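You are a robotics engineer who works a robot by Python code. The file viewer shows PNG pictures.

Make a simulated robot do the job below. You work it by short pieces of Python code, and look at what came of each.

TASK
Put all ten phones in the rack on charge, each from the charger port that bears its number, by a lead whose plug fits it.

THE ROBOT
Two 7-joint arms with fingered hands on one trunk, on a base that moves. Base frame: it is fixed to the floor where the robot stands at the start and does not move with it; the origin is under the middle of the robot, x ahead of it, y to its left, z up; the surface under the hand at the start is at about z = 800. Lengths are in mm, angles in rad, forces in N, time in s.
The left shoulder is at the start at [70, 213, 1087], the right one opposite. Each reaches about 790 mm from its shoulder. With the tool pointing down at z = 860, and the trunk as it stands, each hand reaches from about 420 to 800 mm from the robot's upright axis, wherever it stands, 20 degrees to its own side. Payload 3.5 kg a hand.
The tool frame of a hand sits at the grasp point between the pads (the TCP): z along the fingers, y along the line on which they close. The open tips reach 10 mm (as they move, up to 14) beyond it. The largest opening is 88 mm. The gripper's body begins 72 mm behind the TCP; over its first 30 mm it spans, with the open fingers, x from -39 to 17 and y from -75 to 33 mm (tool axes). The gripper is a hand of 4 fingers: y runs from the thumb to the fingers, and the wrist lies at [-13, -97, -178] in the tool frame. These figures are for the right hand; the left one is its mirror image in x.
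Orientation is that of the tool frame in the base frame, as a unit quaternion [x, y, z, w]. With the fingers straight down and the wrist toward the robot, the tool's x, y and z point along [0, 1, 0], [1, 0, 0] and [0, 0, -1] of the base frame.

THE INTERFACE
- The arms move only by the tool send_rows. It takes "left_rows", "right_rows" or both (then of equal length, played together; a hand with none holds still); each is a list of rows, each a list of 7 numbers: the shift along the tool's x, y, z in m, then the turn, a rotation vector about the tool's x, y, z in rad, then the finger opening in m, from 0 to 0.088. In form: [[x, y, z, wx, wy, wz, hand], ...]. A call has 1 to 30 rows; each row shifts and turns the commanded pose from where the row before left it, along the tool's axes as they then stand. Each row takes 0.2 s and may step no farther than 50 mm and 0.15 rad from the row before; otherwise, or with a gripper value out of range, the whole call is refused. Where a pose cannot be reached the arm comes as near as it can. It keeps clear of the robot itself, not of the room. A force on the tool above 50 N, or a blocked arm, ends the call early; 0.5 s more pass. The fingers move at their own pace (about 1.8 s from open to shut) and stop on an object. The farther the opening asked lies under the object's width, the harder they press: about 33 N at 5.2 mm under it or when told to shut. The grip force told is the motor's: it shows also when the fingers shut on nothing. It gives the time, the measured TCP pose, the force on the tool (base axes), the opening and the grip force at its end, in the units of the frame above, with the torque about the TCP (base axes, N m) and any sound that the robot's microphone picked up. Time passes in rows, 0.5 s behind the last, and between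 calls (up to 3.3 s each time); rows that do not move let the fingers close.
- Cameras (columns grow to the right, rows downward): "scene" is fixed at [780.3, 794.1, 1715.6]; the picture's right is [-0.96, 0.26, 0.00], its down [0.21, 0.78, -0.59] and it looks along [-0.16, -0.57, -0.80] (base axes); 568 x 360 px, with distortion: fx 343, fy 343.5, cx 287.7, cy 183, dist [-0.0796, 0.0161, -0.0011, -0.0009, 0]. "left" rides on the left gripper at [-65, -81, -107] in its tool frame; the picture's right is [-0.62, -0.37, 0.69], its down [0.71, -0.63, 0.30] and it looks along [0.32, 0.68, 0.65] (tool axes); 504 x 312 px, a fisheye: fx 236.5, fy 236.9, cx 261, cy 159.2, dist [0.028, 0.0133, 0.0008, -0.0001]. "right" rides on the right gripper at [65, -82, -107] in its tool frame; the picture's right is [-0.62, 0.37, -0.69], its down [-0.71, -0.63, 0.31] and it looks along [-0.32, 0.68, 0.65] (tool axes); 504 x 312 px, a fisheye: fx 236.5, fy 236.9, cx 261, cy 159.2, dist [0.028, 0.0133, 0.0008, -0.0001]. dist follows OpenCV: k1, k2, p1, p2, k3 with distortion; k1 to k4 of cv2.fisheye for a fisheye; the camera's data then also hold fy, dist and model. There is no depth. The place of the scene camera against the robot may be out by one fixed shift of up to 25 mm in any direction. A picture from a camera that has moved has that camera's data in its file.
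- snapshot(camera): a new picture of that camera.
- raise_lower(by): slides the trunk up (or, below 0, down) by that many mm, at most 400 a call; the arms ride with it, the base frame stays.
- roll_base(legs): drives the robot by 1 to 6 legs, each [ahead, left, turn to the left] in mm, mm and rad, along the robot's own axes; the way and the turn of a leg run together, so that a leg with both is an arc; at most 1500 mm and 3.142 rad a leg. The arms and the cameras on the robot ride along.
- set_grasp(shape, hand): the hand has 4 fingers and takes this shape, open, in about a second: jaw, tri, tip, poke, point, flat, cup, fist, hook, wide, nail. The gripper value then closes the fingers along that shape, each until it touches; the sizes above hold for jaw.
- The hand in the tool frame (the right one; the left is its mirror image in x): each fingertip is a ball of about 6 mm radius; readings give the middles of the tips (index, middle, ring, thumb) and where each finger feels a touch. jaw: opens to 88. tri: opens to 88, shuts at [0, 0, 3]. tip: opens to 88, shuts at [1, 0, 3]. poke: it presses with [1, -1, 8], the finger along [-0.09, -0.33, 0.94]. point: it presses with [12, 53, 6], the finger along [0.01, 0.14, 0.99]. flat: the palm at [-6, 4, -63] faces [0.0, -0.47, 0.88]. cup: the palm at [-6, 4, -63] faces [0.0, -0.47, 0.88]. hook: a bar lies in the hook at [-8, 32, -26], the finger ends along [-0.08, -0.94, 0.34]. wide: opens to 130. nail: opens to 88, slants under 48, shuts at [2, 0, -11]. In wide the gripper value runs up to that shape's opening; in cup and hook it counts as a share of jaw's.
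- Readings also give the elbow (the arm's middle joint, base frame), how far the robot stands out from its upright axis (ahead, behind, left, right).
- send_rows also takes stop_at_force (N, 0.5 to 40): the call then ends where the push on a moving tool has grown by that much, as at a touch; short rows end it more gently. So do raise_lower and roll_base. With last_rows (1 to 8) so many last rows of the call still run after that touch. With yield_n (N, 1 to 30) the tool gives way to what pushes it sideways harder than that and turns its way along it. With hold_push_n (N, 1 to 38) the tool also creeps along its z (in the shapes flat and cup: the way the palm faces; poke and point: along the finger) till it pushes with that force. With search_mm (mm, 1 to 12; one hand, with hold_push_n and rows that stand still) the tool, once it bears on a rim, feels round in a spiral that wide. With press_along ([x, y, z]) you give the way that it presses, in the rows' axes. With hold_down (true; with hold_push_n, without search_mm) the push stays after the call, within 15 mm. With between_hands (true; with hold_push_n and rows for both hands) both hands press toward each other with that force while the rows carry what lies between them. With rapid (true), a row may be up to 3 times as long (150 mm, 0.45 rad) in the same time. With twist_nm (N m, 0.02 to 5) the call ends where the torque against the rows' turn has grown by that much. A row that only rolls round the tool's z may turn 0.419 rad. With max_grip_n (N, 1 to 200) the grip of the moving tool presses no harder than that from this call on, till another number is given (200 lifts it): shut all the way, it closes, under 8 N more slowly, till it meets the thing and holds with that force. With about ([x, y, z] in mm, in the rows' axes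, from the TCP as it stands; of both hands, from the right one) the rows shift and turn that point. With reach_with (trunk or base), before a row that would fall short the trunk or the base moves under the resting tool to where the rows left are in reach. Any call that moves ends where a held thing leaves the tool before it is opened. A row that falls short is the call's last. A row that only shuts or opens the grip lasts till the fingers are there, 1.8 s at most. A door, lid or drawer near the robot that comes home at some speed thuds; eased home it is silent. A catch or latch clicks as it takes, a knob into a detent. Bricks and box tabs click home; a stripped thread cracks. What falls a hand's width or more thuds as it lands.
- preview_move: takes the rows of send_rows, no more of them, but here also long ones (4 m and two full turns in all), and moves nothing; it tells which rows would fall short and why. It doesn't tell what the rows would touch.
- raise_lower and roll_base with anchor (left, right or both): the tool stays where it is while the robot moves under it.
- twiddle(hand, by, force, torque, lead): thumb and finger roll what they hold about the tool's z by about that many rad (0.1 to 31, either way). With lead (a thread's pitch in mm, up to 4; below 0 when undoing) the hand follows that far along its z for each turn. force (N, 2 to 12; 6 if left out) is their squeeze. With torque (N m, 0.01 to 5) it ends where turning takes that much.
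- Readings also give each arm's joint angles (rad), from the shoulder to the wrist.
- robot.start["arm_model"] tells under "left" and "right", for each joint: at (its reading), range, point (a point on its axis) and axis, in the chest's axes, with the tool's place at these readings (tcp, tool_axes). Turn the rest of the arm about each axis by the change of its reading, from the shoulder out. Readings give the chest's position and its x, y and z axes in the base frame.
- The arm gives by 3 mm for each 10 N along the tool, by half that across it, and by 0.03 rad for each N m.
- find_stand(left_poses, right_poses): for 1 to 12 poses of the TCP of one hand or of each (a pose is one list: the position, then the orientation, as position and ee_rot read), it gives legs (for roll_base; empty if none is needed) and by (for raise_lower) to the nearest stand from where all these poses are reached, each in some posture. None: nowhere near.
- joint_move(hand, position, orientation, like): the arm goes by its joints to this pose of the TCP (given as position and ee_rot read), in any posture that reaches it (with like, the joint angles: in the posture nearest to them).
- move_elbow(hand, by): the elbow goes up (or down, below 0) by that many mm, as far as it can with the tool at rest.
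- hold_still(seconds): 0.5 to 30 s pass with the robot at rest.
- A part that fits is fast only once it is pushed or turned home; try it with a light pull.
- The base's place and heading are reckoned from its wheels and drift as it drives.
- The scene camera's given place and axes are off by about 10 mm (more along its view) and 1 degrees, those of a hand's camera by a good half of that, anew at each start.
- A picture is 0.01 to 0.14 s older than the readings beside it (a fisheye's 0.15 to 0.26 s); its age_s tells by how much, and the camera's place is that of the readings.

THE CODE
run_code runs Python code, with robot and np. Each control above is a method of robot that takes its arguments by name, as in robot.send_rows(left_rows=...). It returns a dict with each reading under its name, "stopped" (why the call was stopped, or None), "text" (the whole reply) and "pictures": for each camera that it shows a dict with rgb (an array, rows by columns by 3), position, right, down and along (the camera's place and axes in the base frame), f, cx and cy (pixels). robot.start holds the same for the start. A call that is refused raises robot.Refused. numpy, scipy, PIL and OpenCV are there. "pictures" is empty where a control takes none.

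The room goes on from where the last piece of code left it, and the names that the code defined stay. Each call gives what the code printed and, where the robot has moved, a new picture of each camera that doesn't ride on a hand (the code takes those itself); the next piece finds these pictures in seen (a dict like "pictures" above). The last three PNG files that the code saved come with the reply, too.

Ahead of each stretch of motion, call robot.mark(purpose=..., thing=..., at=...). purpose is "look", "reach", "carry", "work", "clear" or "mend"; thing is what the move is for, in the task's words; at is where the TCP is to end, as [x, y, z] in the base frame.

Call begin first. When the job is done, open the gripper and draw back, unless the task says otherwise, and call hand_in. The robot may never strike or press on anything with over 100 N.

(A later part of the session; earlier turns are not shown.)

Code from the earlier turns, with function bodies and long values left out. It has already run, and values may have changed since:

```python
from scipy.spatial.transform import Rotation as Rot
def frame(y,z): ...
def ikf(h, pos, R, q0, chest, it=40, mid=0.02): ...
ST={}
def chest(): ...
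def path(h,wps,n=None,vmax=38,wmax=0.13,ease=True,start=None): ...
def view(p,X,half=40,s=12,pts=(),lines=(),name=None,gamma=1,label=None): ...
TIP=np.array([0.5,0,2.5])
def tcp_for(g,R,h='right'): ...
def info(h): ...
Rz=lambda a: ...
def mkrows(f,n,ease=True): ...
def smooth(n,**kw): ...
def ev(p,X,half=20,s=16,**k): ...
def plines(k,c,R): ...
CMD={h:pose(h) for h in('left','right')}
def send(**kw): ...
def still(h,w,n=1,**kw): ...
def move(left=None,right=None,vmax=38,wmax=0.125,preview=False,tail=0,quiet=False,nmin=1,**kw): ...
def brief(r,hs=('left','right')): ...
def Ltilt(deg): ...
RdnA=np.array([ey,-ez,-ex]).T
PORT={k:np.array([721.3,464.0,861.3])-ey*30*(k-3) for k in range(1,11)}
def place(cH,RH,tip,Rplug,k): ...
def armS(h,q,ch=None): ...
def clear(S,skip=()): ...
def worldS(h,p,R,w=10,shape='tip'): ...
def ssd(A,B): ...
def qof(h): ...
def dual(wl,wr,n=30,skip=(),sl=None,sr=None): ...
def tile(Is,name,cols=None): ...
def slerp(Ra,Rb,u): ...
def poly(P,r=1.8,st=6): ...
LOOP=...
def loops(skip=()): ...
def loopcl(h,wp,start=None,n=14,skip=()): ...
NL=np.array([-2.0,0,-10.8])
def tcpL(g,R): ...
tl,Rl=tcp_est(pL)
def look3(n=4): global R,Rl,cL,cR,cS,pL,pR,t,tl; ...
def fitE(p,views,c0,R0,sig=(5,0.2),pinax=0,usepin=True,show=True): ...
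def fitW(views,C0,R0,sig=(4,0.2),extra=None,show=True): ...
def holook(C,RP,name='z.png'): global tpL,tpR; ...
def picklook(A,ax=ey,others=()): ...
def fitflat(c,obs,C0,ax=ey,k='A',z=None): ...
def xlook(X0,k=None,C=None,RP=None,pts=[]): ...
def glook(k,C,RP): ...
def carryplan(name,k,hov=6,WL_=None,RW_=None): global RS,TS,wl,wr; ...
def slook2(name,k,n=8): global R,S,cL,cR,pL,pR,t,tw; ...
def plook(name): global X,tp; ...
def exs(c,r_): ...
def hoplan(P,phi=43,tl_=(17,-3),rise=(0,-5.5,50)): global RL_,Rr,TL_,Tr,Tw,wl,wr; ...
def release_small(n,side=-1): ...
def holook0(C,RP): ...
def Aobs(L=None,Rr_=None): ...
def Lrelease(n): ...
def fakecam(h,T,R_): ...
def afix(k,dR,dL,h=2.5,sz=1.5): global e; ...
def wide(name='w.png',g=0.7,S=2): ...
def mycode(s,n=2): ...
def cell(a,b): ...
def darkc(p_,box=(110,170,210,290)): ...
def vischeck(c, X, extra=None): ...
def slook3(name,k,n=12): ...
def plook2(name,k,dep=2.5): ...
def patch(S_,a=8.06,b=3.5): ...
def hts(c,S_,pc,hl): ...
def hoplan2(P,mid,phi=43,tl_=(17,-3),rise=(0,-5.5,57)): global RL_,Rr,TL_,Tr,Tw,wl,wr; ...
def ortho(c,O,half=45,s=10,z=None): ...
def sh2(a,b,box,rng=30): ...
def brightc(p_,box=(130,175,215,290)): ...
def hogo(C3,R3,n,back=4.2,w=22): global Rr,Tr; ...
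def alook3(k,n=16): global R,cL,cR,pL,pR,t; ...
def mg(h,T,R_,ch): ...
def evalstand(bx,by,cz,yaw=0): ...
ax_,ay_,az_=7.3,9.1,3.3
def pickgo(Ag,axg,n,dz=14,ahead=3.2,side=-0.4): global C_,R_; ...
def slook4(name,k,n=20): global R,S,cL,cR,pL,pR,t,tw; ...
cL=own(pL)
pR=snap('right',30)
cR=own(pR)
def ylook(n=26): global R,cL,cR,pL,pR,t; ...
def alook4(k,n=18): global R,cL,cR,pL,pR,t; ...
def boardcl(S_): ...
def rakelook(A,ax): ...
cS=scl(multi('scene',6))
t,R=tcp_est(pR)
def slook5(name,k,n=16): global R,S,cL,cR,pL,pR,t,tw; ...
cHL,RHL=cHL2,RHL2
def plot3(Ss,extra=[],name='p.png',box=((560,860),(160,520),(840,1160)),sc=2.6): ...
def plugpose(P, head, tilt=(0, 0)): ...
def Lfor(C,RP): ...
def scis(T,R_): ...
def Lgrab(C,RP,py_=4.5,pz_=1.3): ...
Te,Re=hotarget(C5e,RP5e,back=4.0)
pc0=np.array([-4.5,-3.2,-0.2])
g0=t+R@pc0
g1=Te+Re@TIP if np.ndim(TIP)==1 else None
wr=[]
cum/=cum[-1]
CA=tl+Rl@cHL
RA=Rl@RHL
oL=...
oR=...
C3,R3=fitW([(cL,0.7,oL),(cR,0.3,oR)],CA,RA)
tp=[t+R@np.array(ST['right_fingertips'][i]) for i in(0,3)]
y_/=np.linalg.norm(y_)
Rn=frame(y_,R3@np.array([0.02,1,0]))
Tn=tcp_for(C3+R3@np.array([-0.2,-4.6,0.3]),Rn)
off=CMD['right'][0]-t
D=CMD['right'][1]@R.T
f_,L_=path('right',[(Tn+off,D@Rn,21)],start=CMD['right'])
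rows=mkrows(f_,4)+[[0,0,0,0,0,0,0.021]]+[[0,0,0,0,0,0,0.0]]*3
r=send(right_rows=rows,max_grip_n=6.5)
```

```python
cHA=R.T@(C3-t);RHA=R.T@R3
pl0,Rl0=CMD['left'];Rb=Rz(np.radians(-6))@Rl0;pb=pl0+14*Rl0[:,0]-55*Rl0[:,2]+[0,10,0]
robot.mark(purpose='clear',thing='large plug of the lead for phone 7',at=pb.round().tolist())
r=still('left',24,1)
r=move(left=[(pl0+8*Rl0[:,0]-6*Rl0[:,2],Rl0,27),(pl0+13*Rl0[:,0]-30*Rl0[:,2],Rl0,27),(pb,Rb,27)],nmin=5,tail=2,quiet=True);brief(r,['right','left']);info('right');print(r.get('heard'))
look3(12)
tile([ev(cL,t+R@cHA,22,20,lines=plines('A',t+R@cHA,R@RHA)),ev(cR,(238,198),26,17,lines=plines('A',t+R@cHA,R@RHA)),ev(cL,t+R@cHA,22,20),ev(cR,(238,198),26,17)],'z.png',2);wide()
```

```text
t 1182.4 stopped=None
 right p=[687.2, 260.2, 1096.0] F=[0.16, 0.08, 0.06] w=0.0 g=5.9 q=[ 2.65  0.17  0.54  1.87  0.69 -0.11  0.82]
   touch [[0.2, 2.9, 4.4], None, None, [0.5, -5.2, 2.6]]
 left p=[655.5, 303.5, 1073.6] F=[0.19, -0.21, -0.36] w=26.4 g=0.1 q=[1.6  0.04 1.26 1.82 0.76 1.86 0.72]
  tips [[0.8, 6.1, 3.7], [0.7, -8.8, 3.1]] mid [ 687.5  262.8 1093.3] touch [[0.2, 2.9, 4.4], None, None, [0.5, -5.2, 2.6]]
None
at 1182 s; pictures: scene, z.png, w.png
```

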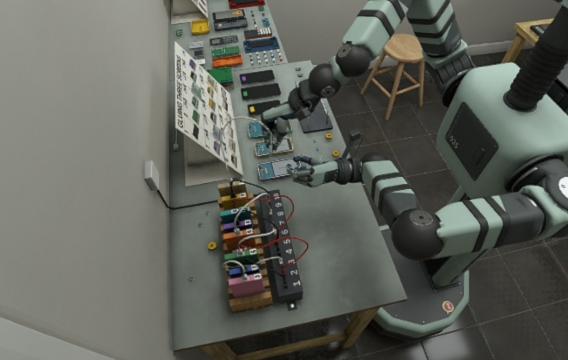

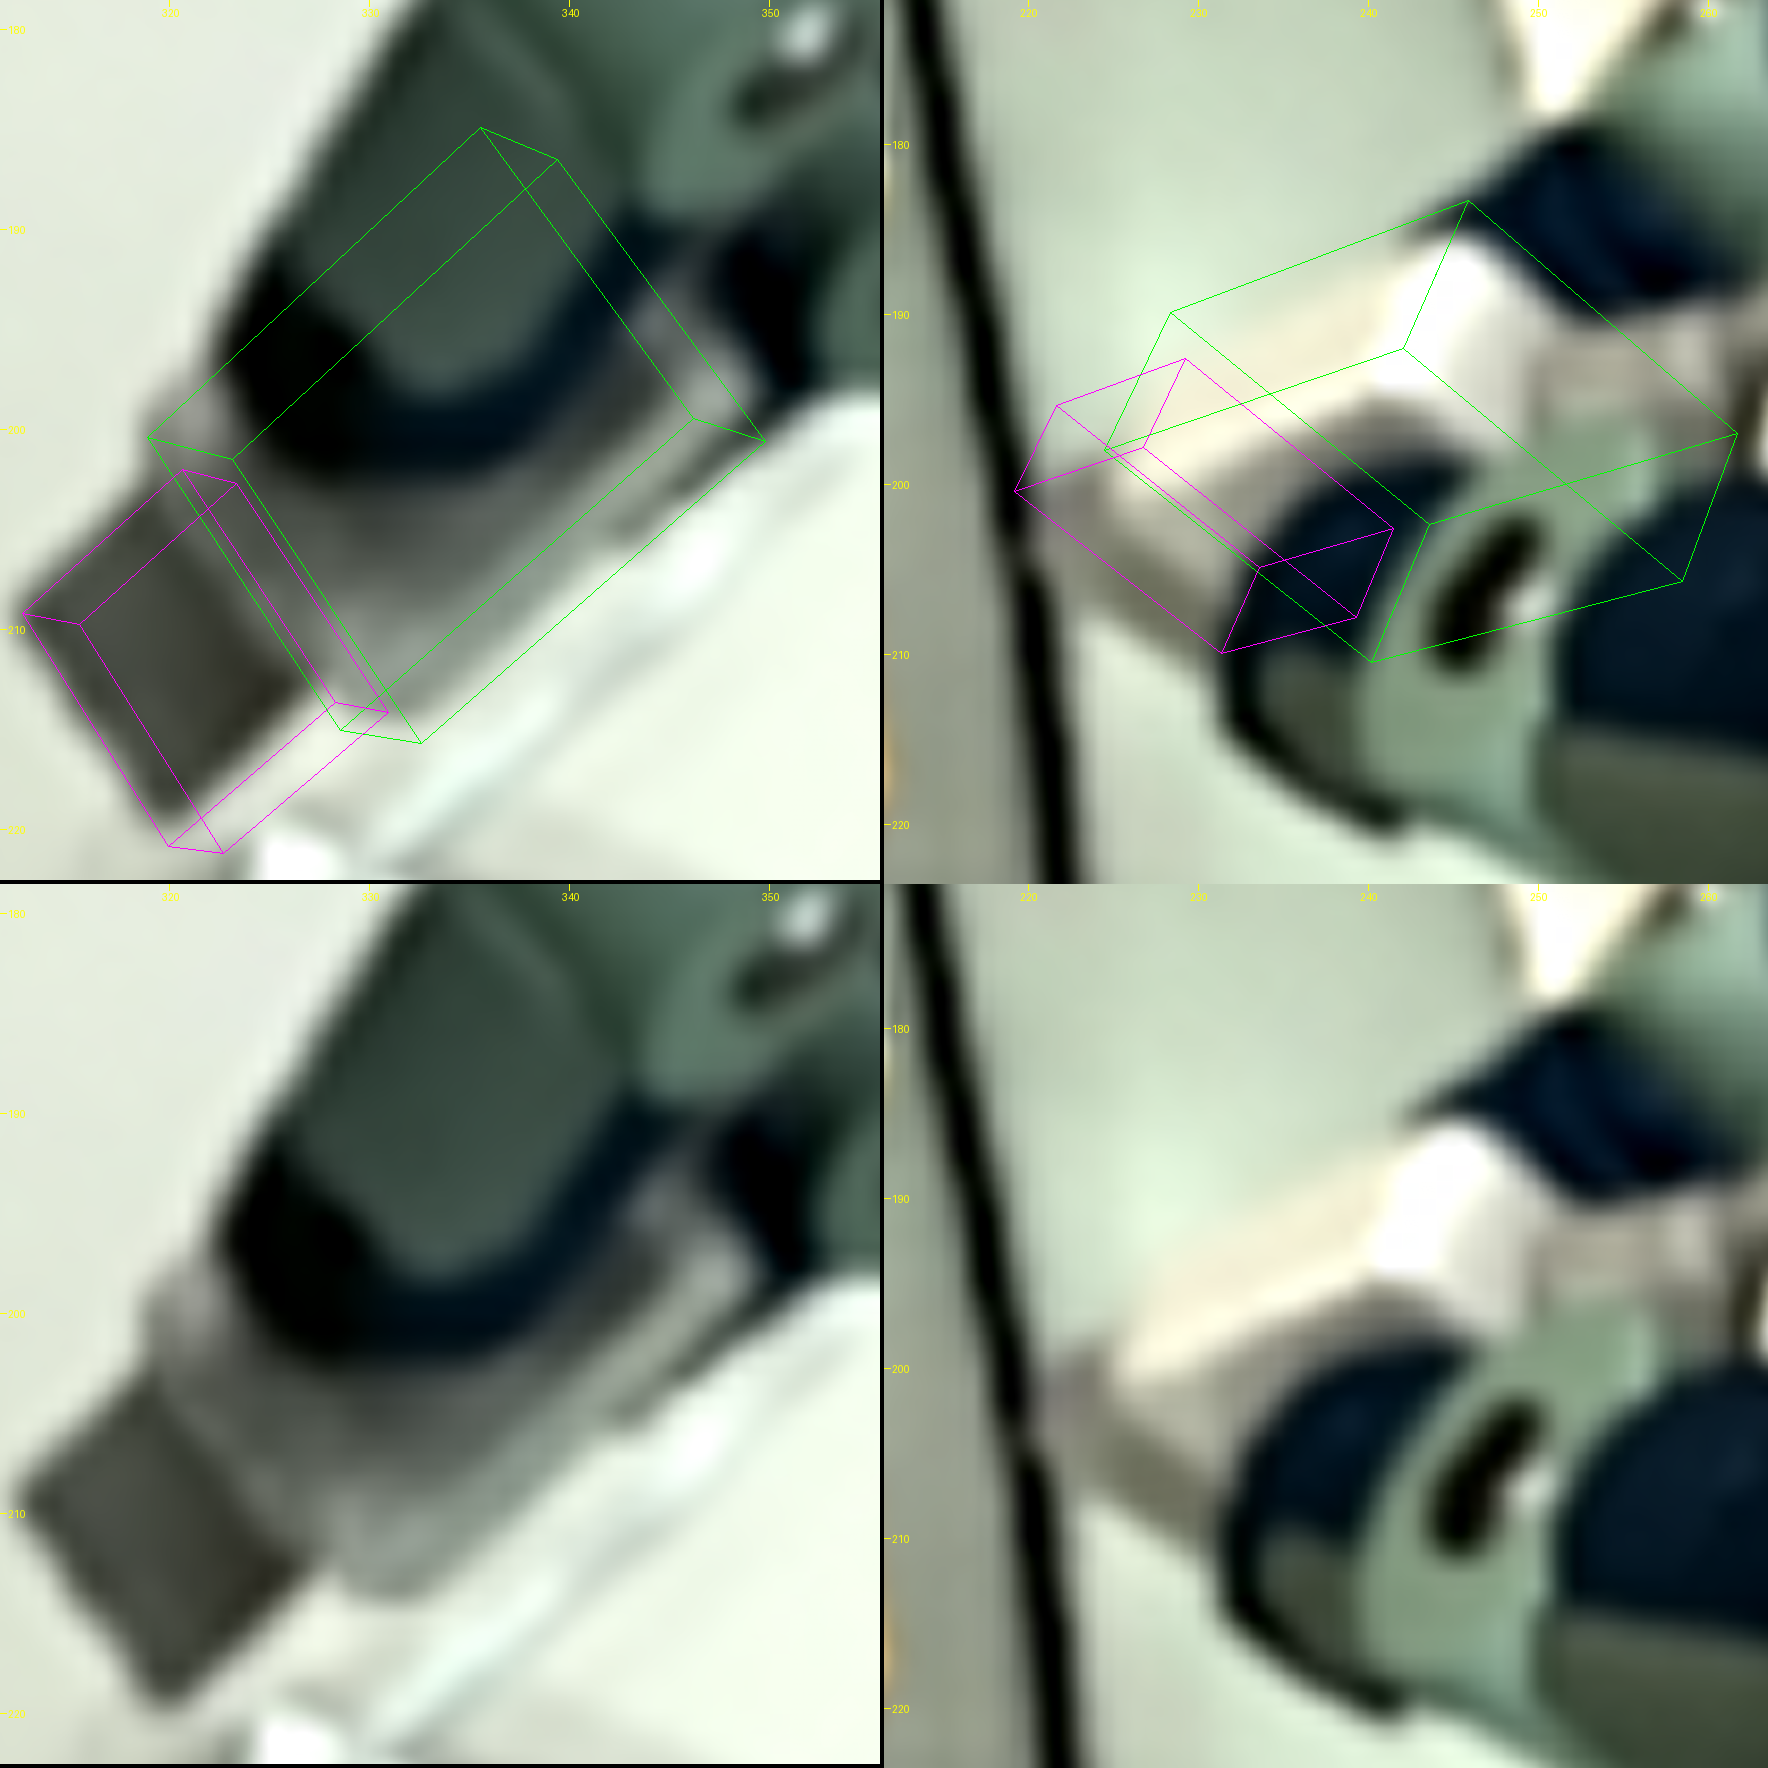

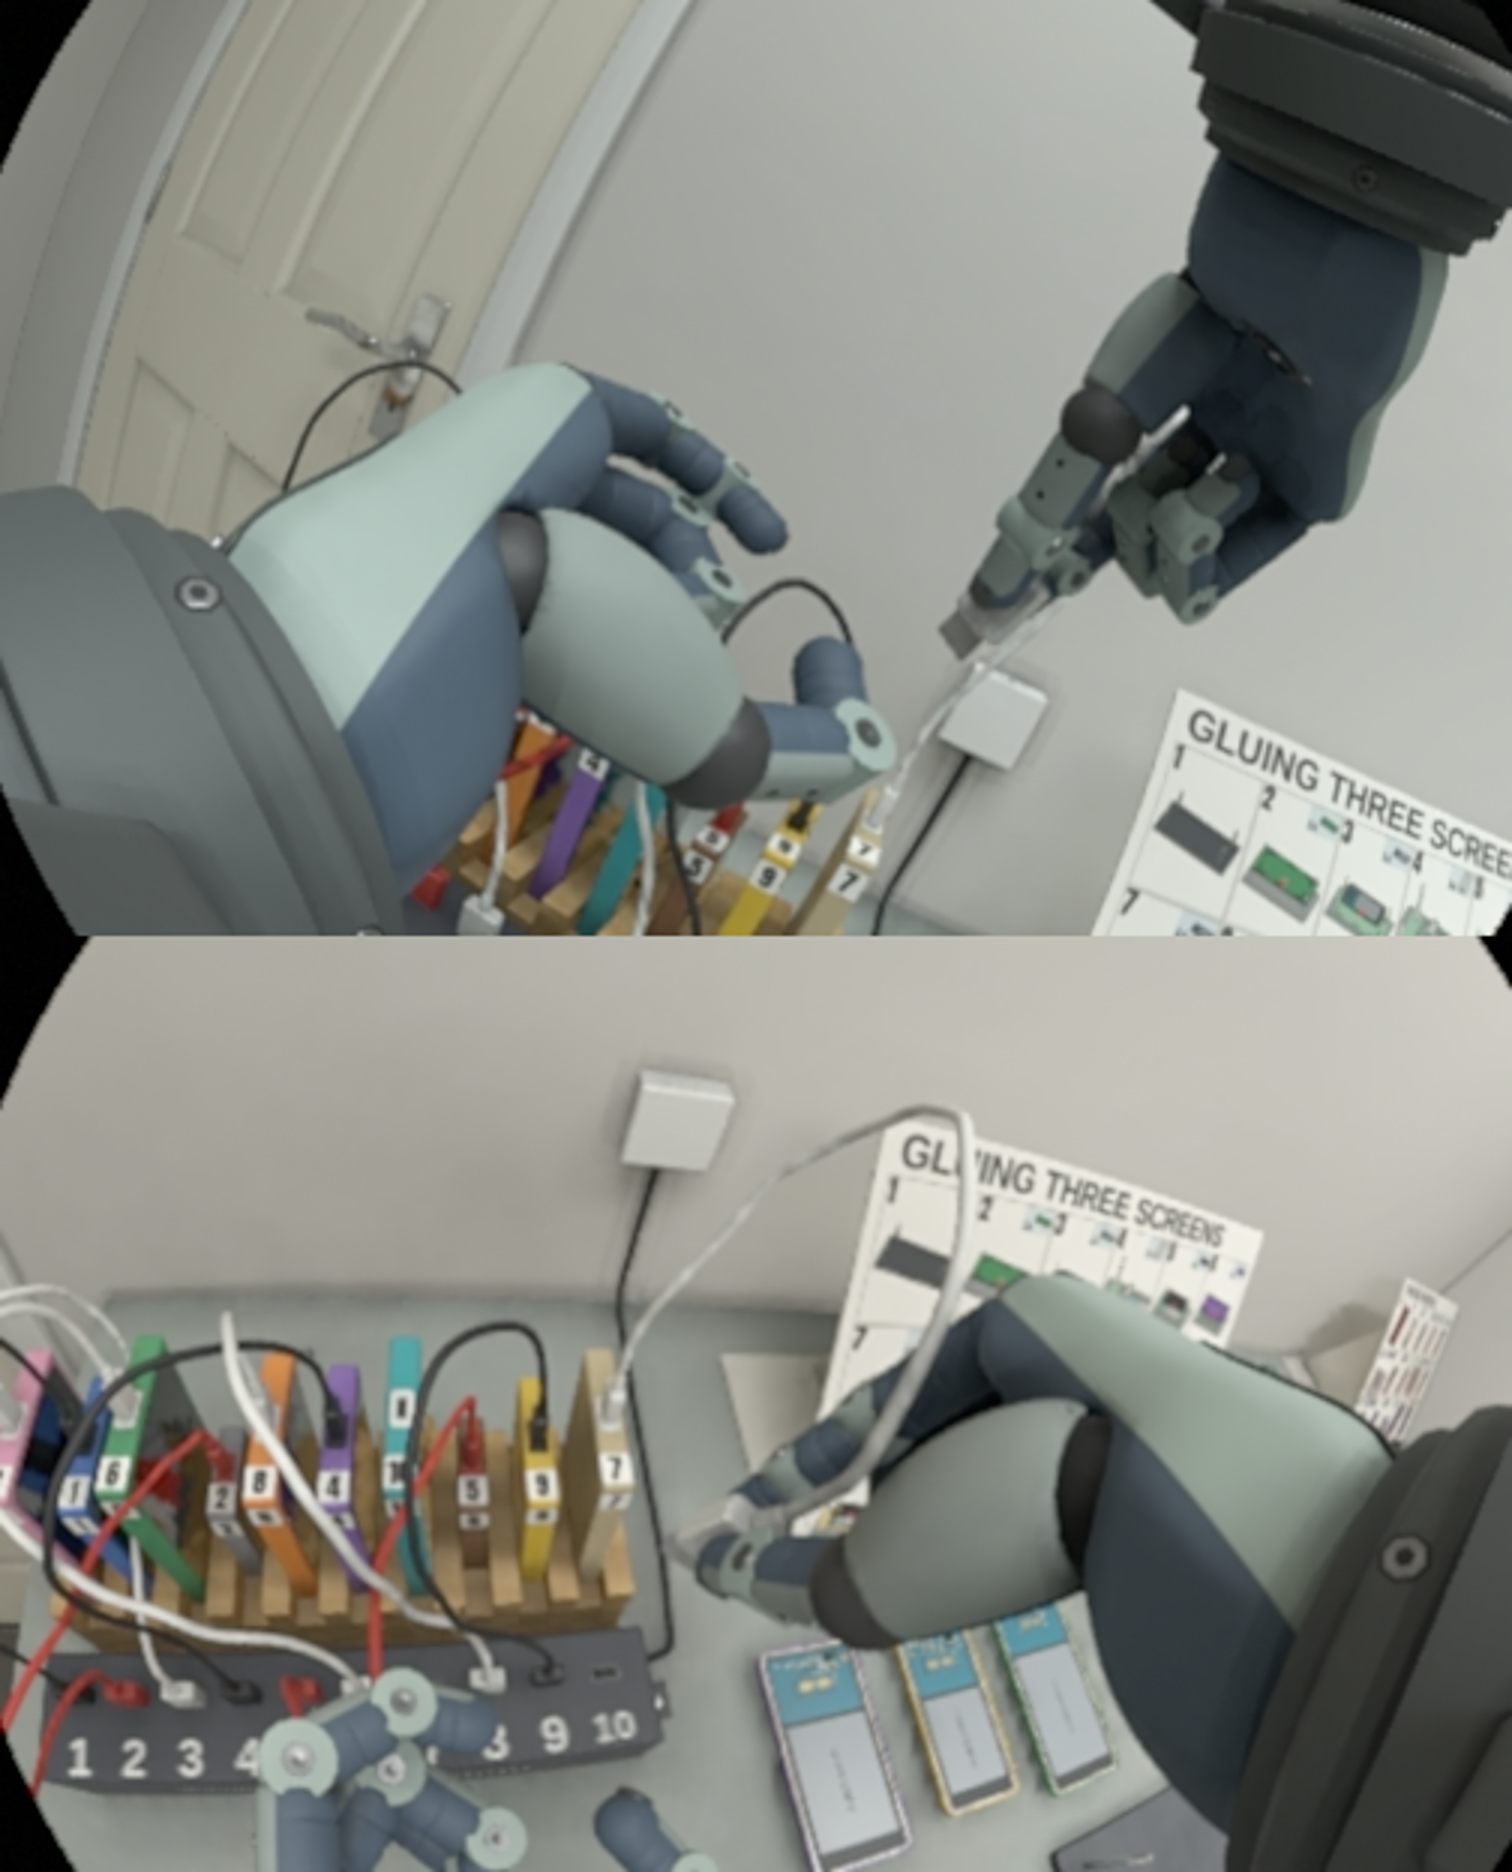

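```python
oR=Aobs({'+b-':(245.5,184.7),'+b+':(240.8,194),'+f+':(224.5,200.8),'+t+':(219.3,204.7)})+[((6,18.5,2.25),(-6,18.5,2.25),(228,210)),((ax_,-ay_,-az_),(-ax_,-ay_,-az_),(251,189.7)),((ax_,-ay_,-az_),(ax_,ay_,-az_),(234,189.3))]
oL=Aobs({'+f+':(318.3,200),'+t+':(312,208.7),'-t+':(319.7,220),'-f+':(329,213.7),'-f-':(332.7,214.7),'-b-':(350,199),'-b+':(346.3,198)})
cHA,RHA=fitE(pR,[(cR,0.25,oR),(cL,0.7,oL)],cHA,RHA,pinax=2)
Th,Rh=place(cHA,RHA,PORT[7]+[0,0,7],RdnA,'A');print(Th,'\n',Rh)
qh=ikf('right',Th,Rh,qof('right'),chest());print(qh);SR=np.vstack([worldS('right',Th,Rh,3),armS('right',qh[0])]);print(clear(SR),{k:round(ssd(SR,poly(v))) for k,v in LOOP.items()})
print('R cam',vischeck(fakecam('right',Th,Rh),PORT[7]+[0,0,3]),fakecam('right',Th,Rh)['position']-PORT[7])
for g_,yw,ti in [((594,422,862),28,55),((600,440,862),20,50),((610,460,862),10,50),((620,480,860),0,45),((600,400,860),30,55),((590,400,855),35,60),((630,490,855),-10,40),((600,420,850),15,50),((590,380,850),30,60)]:
    R_=Rz(np.radians(yw))@Ltilt(ti);T_=tcpL(g_,R_);c=fakecam('left',T_,R_);q,e_,m_=ikf('left',T_,R_,qof('left'),chest());SL=np.vstack([worldS('left',T_,R_,25,'nail'),armS('left',q)])
    print(g_,yw,ti,vischeck(c,PORT[7]+[0,0,4],SR),(c['position']-PORT[7]).round(),round(ssd(SL,SR)),clear(SL),round(ssd(SL,loops())),round(e_,1),round(m_,2))
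tile([ev(cL,t+R@cHA,22,20,lines=plines('A',t+R@cHA,R@RHA)),ev(cR,(238,198),26,17,lines=plines('A',t+R@cHA,R@RHA))],'z.png',2)
plot3([(worldS('right',Th,Rh,3),(0,0,255))])
```

```text
res [-0.7  0.2  0.7 -0.6  0.1 -0.1 -0.4 -0.8 -0.2 -0.1  0.8  0.4 -0.2 -0.   0.2  0.3  0.4  0.   0.1 -0.2 -0.2 -0.6 -0.1  0.  -0.3] offs [ 0.  -0.   0.1  0.2] 
 c [ 0.6 -1.3  6.7] axis [-0.07 -0.03  1.  ] wide [ 0.99 -0.14  0.06] pinch in plug [-0.  -3.3  0.1]
[717.09 341.65 893.52] 
 [[ 0.18  0.98  0.05]
 [ 0.98 -0.18  0.06]
 [ 0.07  0.03 -1.  ]]
(array([ 2.04, -0.05,  0.61,  1.51,  0.67,  0.17,  0.2 ]), np.float64(6.703246762680667e-14), np.float64(0.34977035888963254))
(np.float64(15.5), 'A8') {5: -5, 2: 47, 3: 112, 1: 137, 6: 23, 4: 63, 8: -9, 9: -13}
R cam ([10.6], 172, array([223., 207.])) [-77.64  69.05 140.62]
(594, 422, 862) 28 55 ([29.8, 14.3], 259, array([345., 116.])) [-219.   86.  112.] 100 (np.float64(46.4), 'table') 90 0.0 0.35
(600, 440, 862) 20 50 ([28.1, 14.2], 260, array([347., 104.])) [-208.  108.  115.] 100 (np.float64(41.5), 'charger') 75 0.0 0.35
(610, 460, 862) 10 50 ([25.3, 14.8], 267, array([344., 100.])) [-195.  144.  115.] 102 (np.float64(31.2), 'charger') 62 213.2 0.02
(620, 480, 860) 0 45 ([22.9, 15.1], 271, array([341.,  84.])) [-180.  169.  116.] 104 (np.float64(20.8), 'charger') 51 207.6 0.02
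(600, 400, 860) 30 55 ([31.0, 13.9], 246, array([331., 115.])) [-214.   61.  110.] 93 (np.float64(42.0), 'charger') 90 0.0 0.35
(590, 400, 855) 35 60 ([35.9, 14.8], 255, array([339., 119.])) [-229.   60.  100.] 107 (np.float64(37.3), 'table') 103 0.0 0.34
(630, 490, 855) -10 40 ([21.1, 15.5], 269, array([329.,  67.])) [-165.  183.  113.] 106 (np.float64(10.1), 'charger') 43 122.4 0.02
(600, 420, 850) 15 50 ([29.1, 14.7], 249, array([320.,  90.])) [-207.   96.  103.] 100 (np.float64(33.6), 'table') 84 0.0 0.35
(590, 380, 850) 30 60 ([46.2, 15.0], 250, array([312., 105.])) [-228.   49.   95.] 99 (np.float64(32.3), 'table') 101 0.0 0.29
at 1182 s; pictures: z.png, p.png
```

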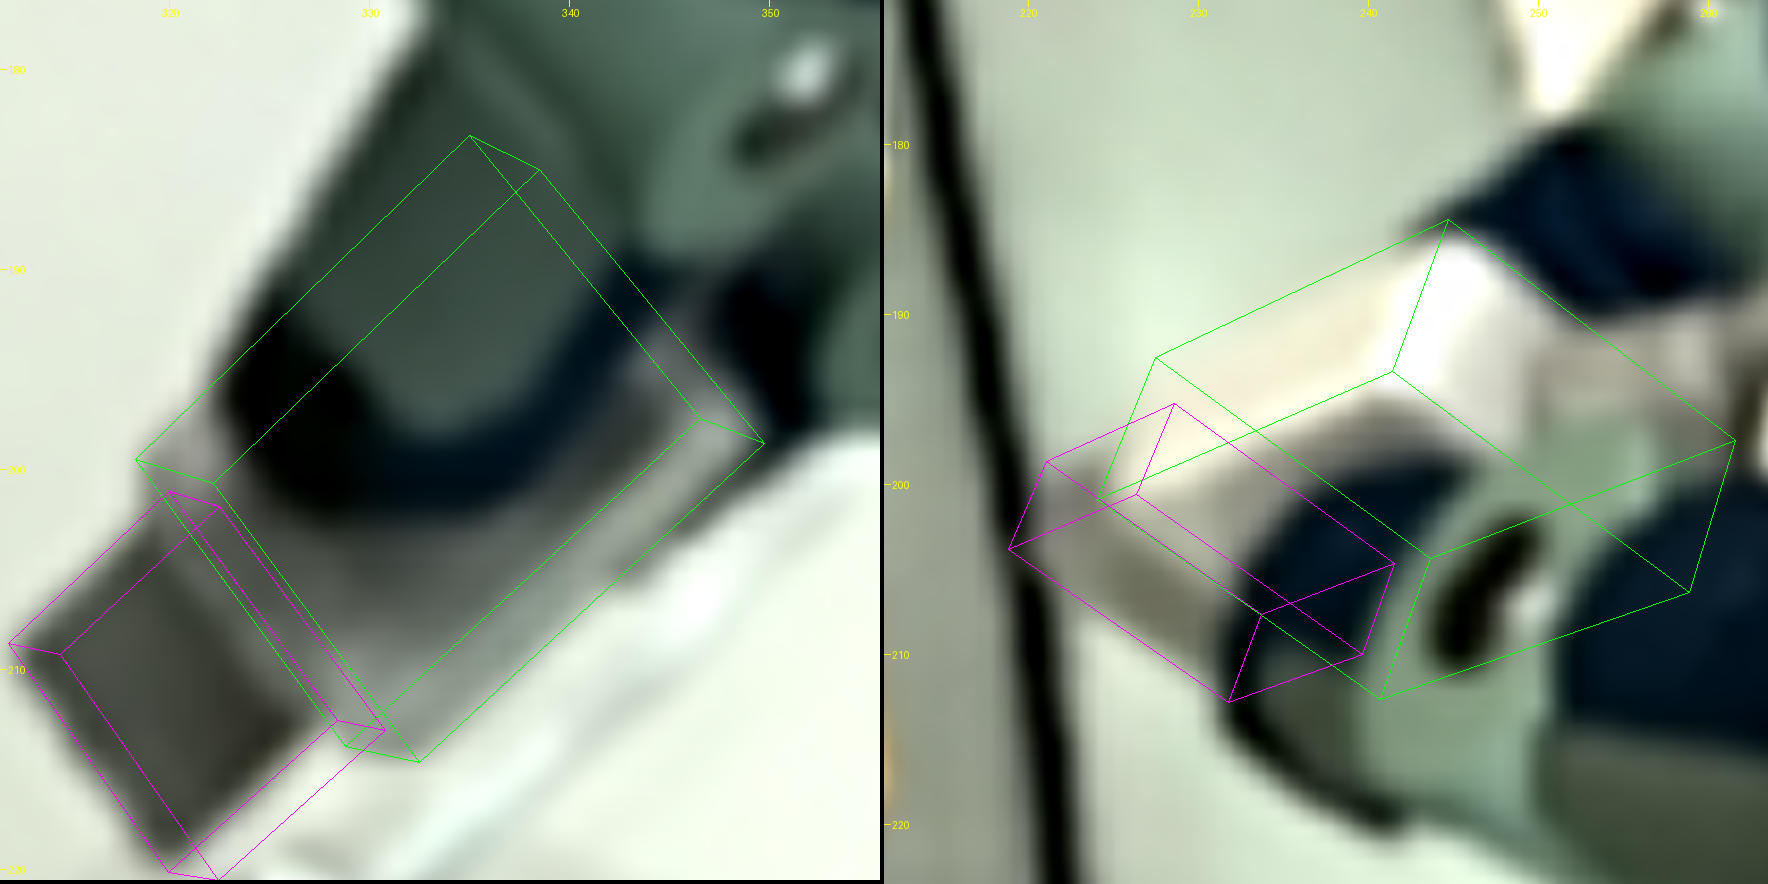

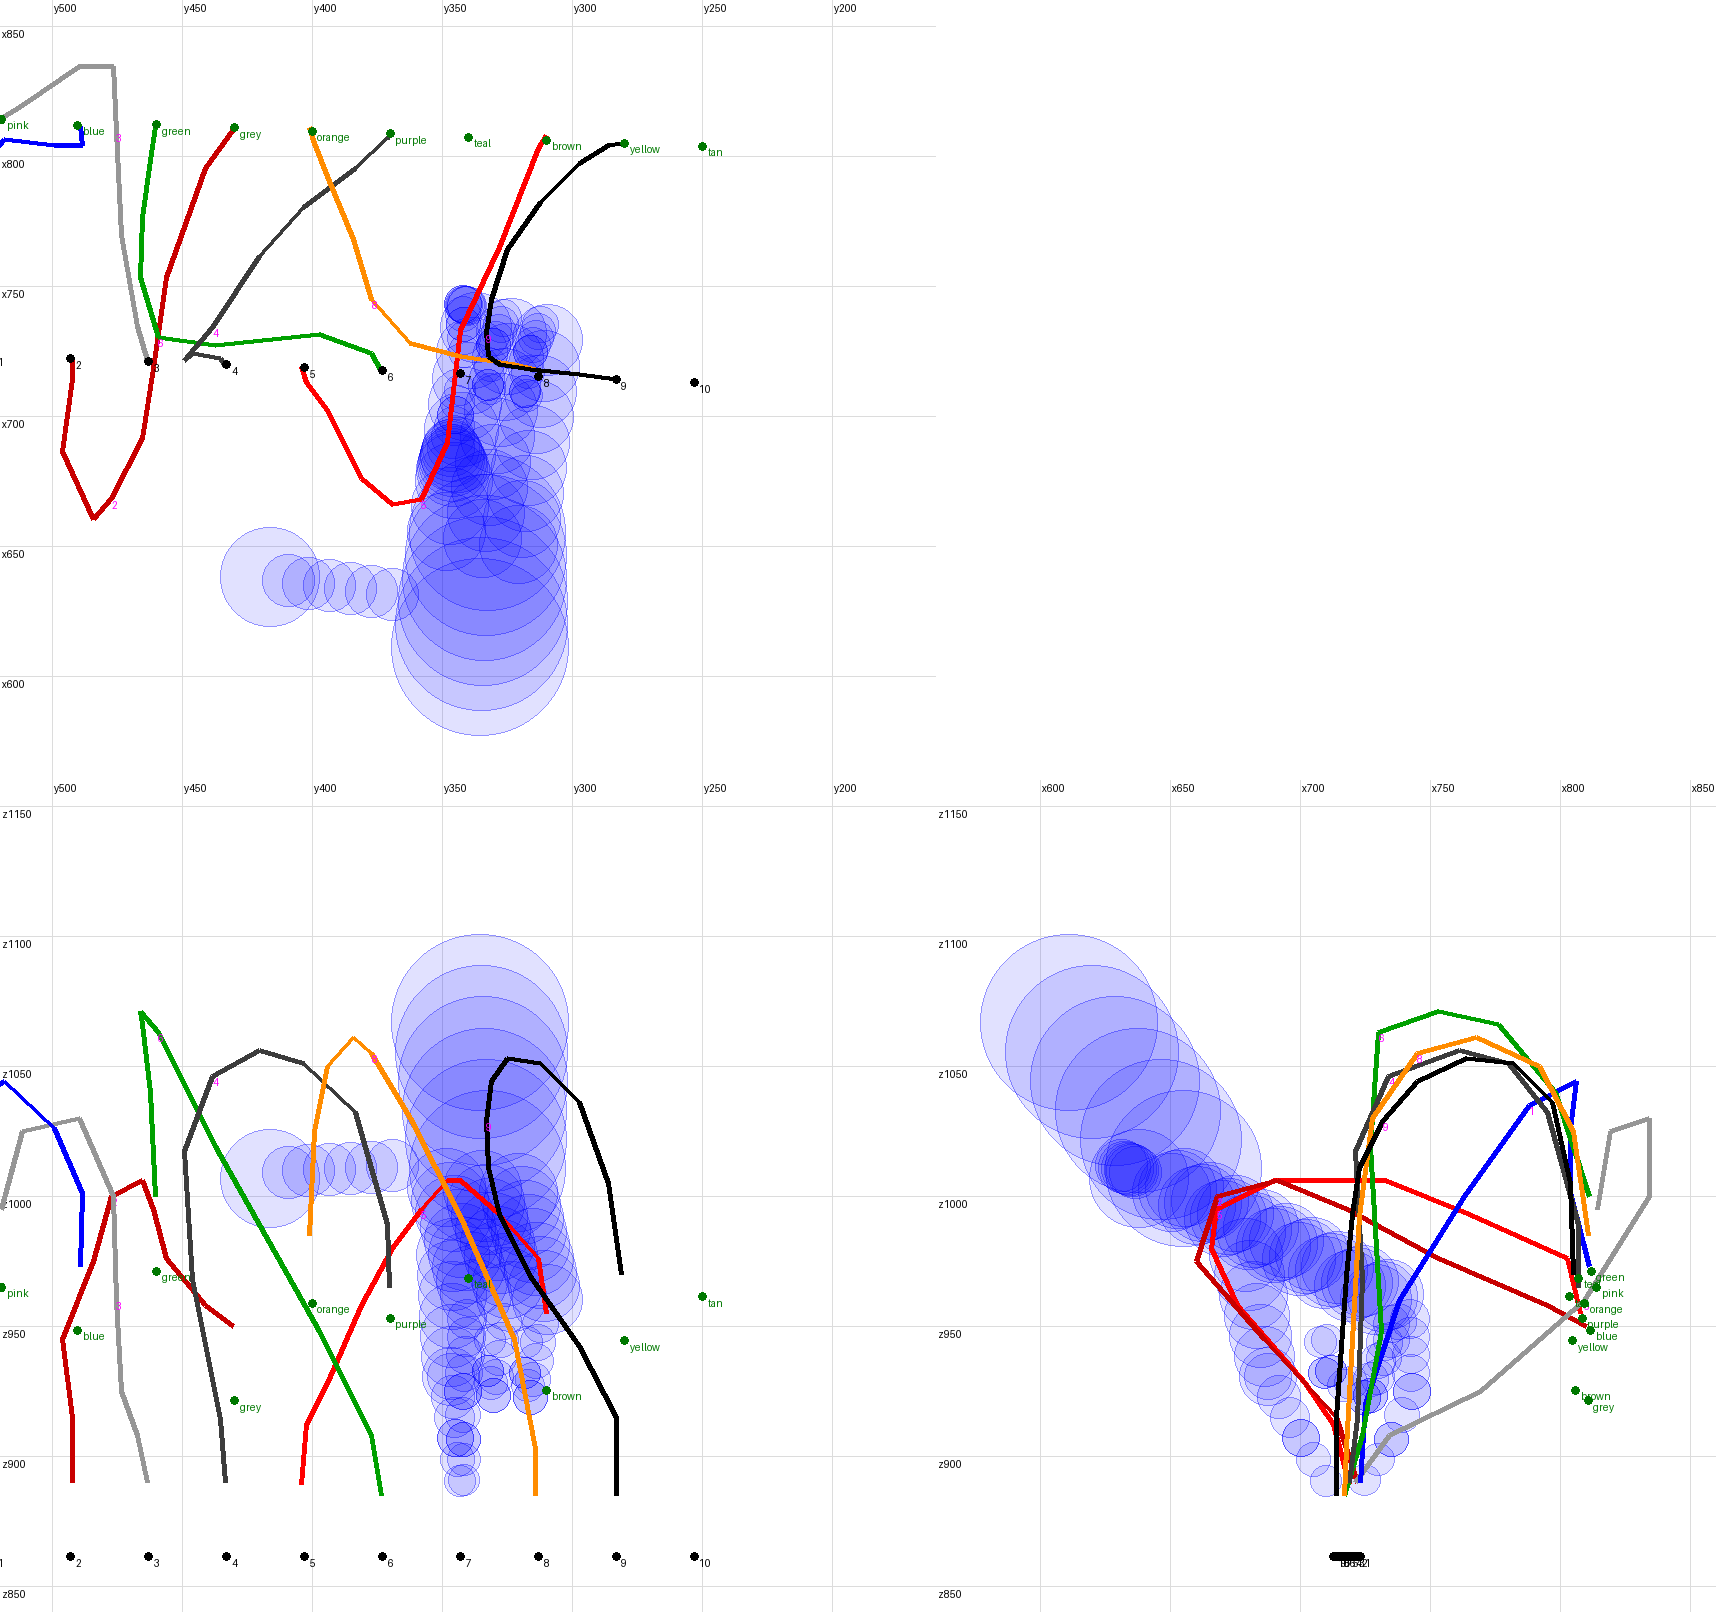

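```python
for g_,yw,ti in [((625,405,872),30,55),((630,410,880),30,50),((620,395,865),30,55),((615,400,862),28,55),((635,400,885),30,50)]:
    R_=Rz(np.radians(yw))@Ltilt(ti);T_=tcpL(g_,R_);c=fakecam('left',T_,R_);q,e_,m_=ikf('left',T_,R_,qof('left'),chest());SL=np.vstack([worldS('left',T_,R_,19,'nail'),armS('left',q)])
    print(g_,yw,ti,vischeck(c,PORT[7]+[0,0,4],SR),(c['position']-PORT[7]).round(),round(ssd(SL,SR)),clear(SL),round(ssd(SL,loops())),round(e_,1),round(m_,2))
RLw=Rz(np.radians(28))@Ltilt(55);TLw=tcpL((610,412,862),RLw)
p0,R0=CMD['right'];pl0,Rl0=CMD['left']
wl=[(np.array([610,375,1030.]),slerp(Rl0,RLw,.3),24),(np.array([572,425,945.]),slerp(Rl0,RLw,.75),21),(TLw+[-14,8,26],RLw,19),(TLw+[-3,2,5],RLw,19),(TLw,RLw,19)]
wr=[(np.array([668,252,1035.]),slerp(R0,Rh,.45),0),(np.array([650,268,960.]),slerp(R0,Rh,.9),0),(np.array([646,305,918.]),Rh,0),(np.array([660,332,906.]),Rh,0),(np.array([700,340,901.]),Rh,0),(Th,Rh,0)]
T=dual(wl,wr);print(loopcl('right',wr,n=20),loopcl('left',wl))
tx=move(left=wl,right=wr,preview=True,nmin=22)
```

```text
(625, 405, 872) 30 55 ([29.6, 12.5], 232, array([336., 139.])) [-189.   66.  122.] 76 (np.float64(22.1), 'charger') 65 0.0 0.35
(630, 410, 880) 30 50 ([29.2, 11.2], 229, array([342., 142.])) [-179.   62.  133.] 62 (np.float64(20.0), 'charger') 55 0.0 0.42
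(620, 395, 865) 30 55 ([30.6, 12.9], 230, array([327., 129.])) [-194.   56.  115.] 79 (np.float64(24.5), 'charger') 71 0.0 0.35
(615, 400, 862) 28 55 ([30.3, 13.4], 235, array([329., 123.])) [-198.   64.  112.] 86 (np.float64(28.9), 'charger') 76 0.0 0.35
(635, 400, 885) 30 50 ([29.6, 10.4], 226, array([332., 149.])) [-174.   52.  138.] 51 (np.float64(17.6), 'charger') 52 0.0 0.45
mutual 40 at 0; dist [ 60.  82. 106. 130. 141. 151. 153. 141. 114.]
  left clear 69.4 ('charger', 0.83) ikerr 32.3 margin 0.02 [ 2.05 -0.38  0.29  2.19  0.68  1.27  1.85]
  right clear 35.2 ('charger', 0.83) ikerr 0.0 margin 0.24 [ 2.1  -0.16  0.45  1.53  0.53  0.11  0.32]
[95, 93, 91, 90, 90, 89, 84, 78, 71, 65, 59, 51, 42, 37, 34, 23, 12, 3, -11, -13] [59, 55, 57, 54, 56, 57, 61, 71, 70, 69, 68, 69, 73, 80]
22 every row is in reach
left fingertips at the last pose, as now bent (base frame): [[629.0, 422.0, 862.0], [595.0, 438.0, 873.0], [587.0, 449.0, 865.0], [593.0, 405.0, 863.0]]
right fingertips at the last pose, as now bent (base frame): [[723.0, 342.0, 889.0], [712.0, 332.0, 942.0], [706.0, 319.0, 946.0], [708.0, 344.0, 890.0]]
at 1182 s; pictures: scene
```

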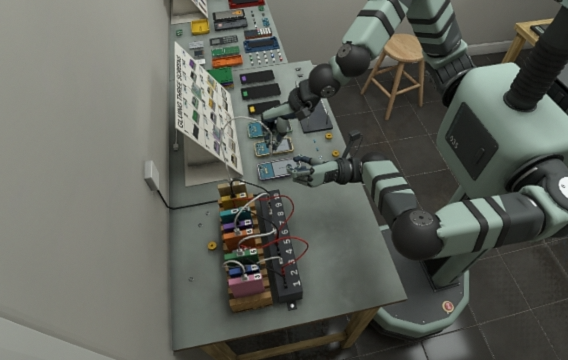

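```python
wr=[(np.array([668,252,1035.]),slerp(R0,Rh,.45),0),(np.array([650,268,960.]),slerp(R0,Rh,.9),0),(np.array([647,303,920.]),Rh,0),(np.array([658,328,907.]),Rh,0),(np.array([678,337,903.]),Rh,0)]
robot.mark(purpose='carry',thing='large plug of the lead for phone 7, to port 7',at=Th.round().tolist())
r=smooth(19,left=wl,right=wr,tail=2);print(r.get('heard'));info('right')
look3(4);wide()
tile([view(cS,(265,215),48,10,gamma=0.8),ev(cR,(238,198),26,17,lines=plines('A',t+R@cHA,R@RHA))],'z.png',2)
```

```text
t 1188.4 stopped=None
 left p=[615.0, 406.4, 854.9] F=[-0.15, 0.01, -0.08] w=20.1 g=0.0 q=[ 1.9  -0.12  0.22  2.02 -0.25  1.19  0.7 ]
 right p=[676.5, 338.0, 901.5] F=[0.0, -0.09, -0.04] w=0.0 g=7.2 q=[ 2.2  -0.14  0.48  1.75  0.55  0.2   0.41]
   touch [[0.3, 2.7, 3.5], None, None, [-0.3, -4.7, 3.1]]
  err left [1.7 1.3 0.7] [ 0.  -0.5 -0.5]
  err right [-1.5  1.  -1.5] [0.1 0.2 0.2]
None
  tips [[0.8, 6.1, 3.7], [-0.4, -8.9, 2.5]] mid [675.3 338.6 898.4] touch [[0.3, 2.7, 3.5], None, None, [-0.3, -4.7, 3.1]]
at 1188 s; pictures: scene, w.png, z.png
```

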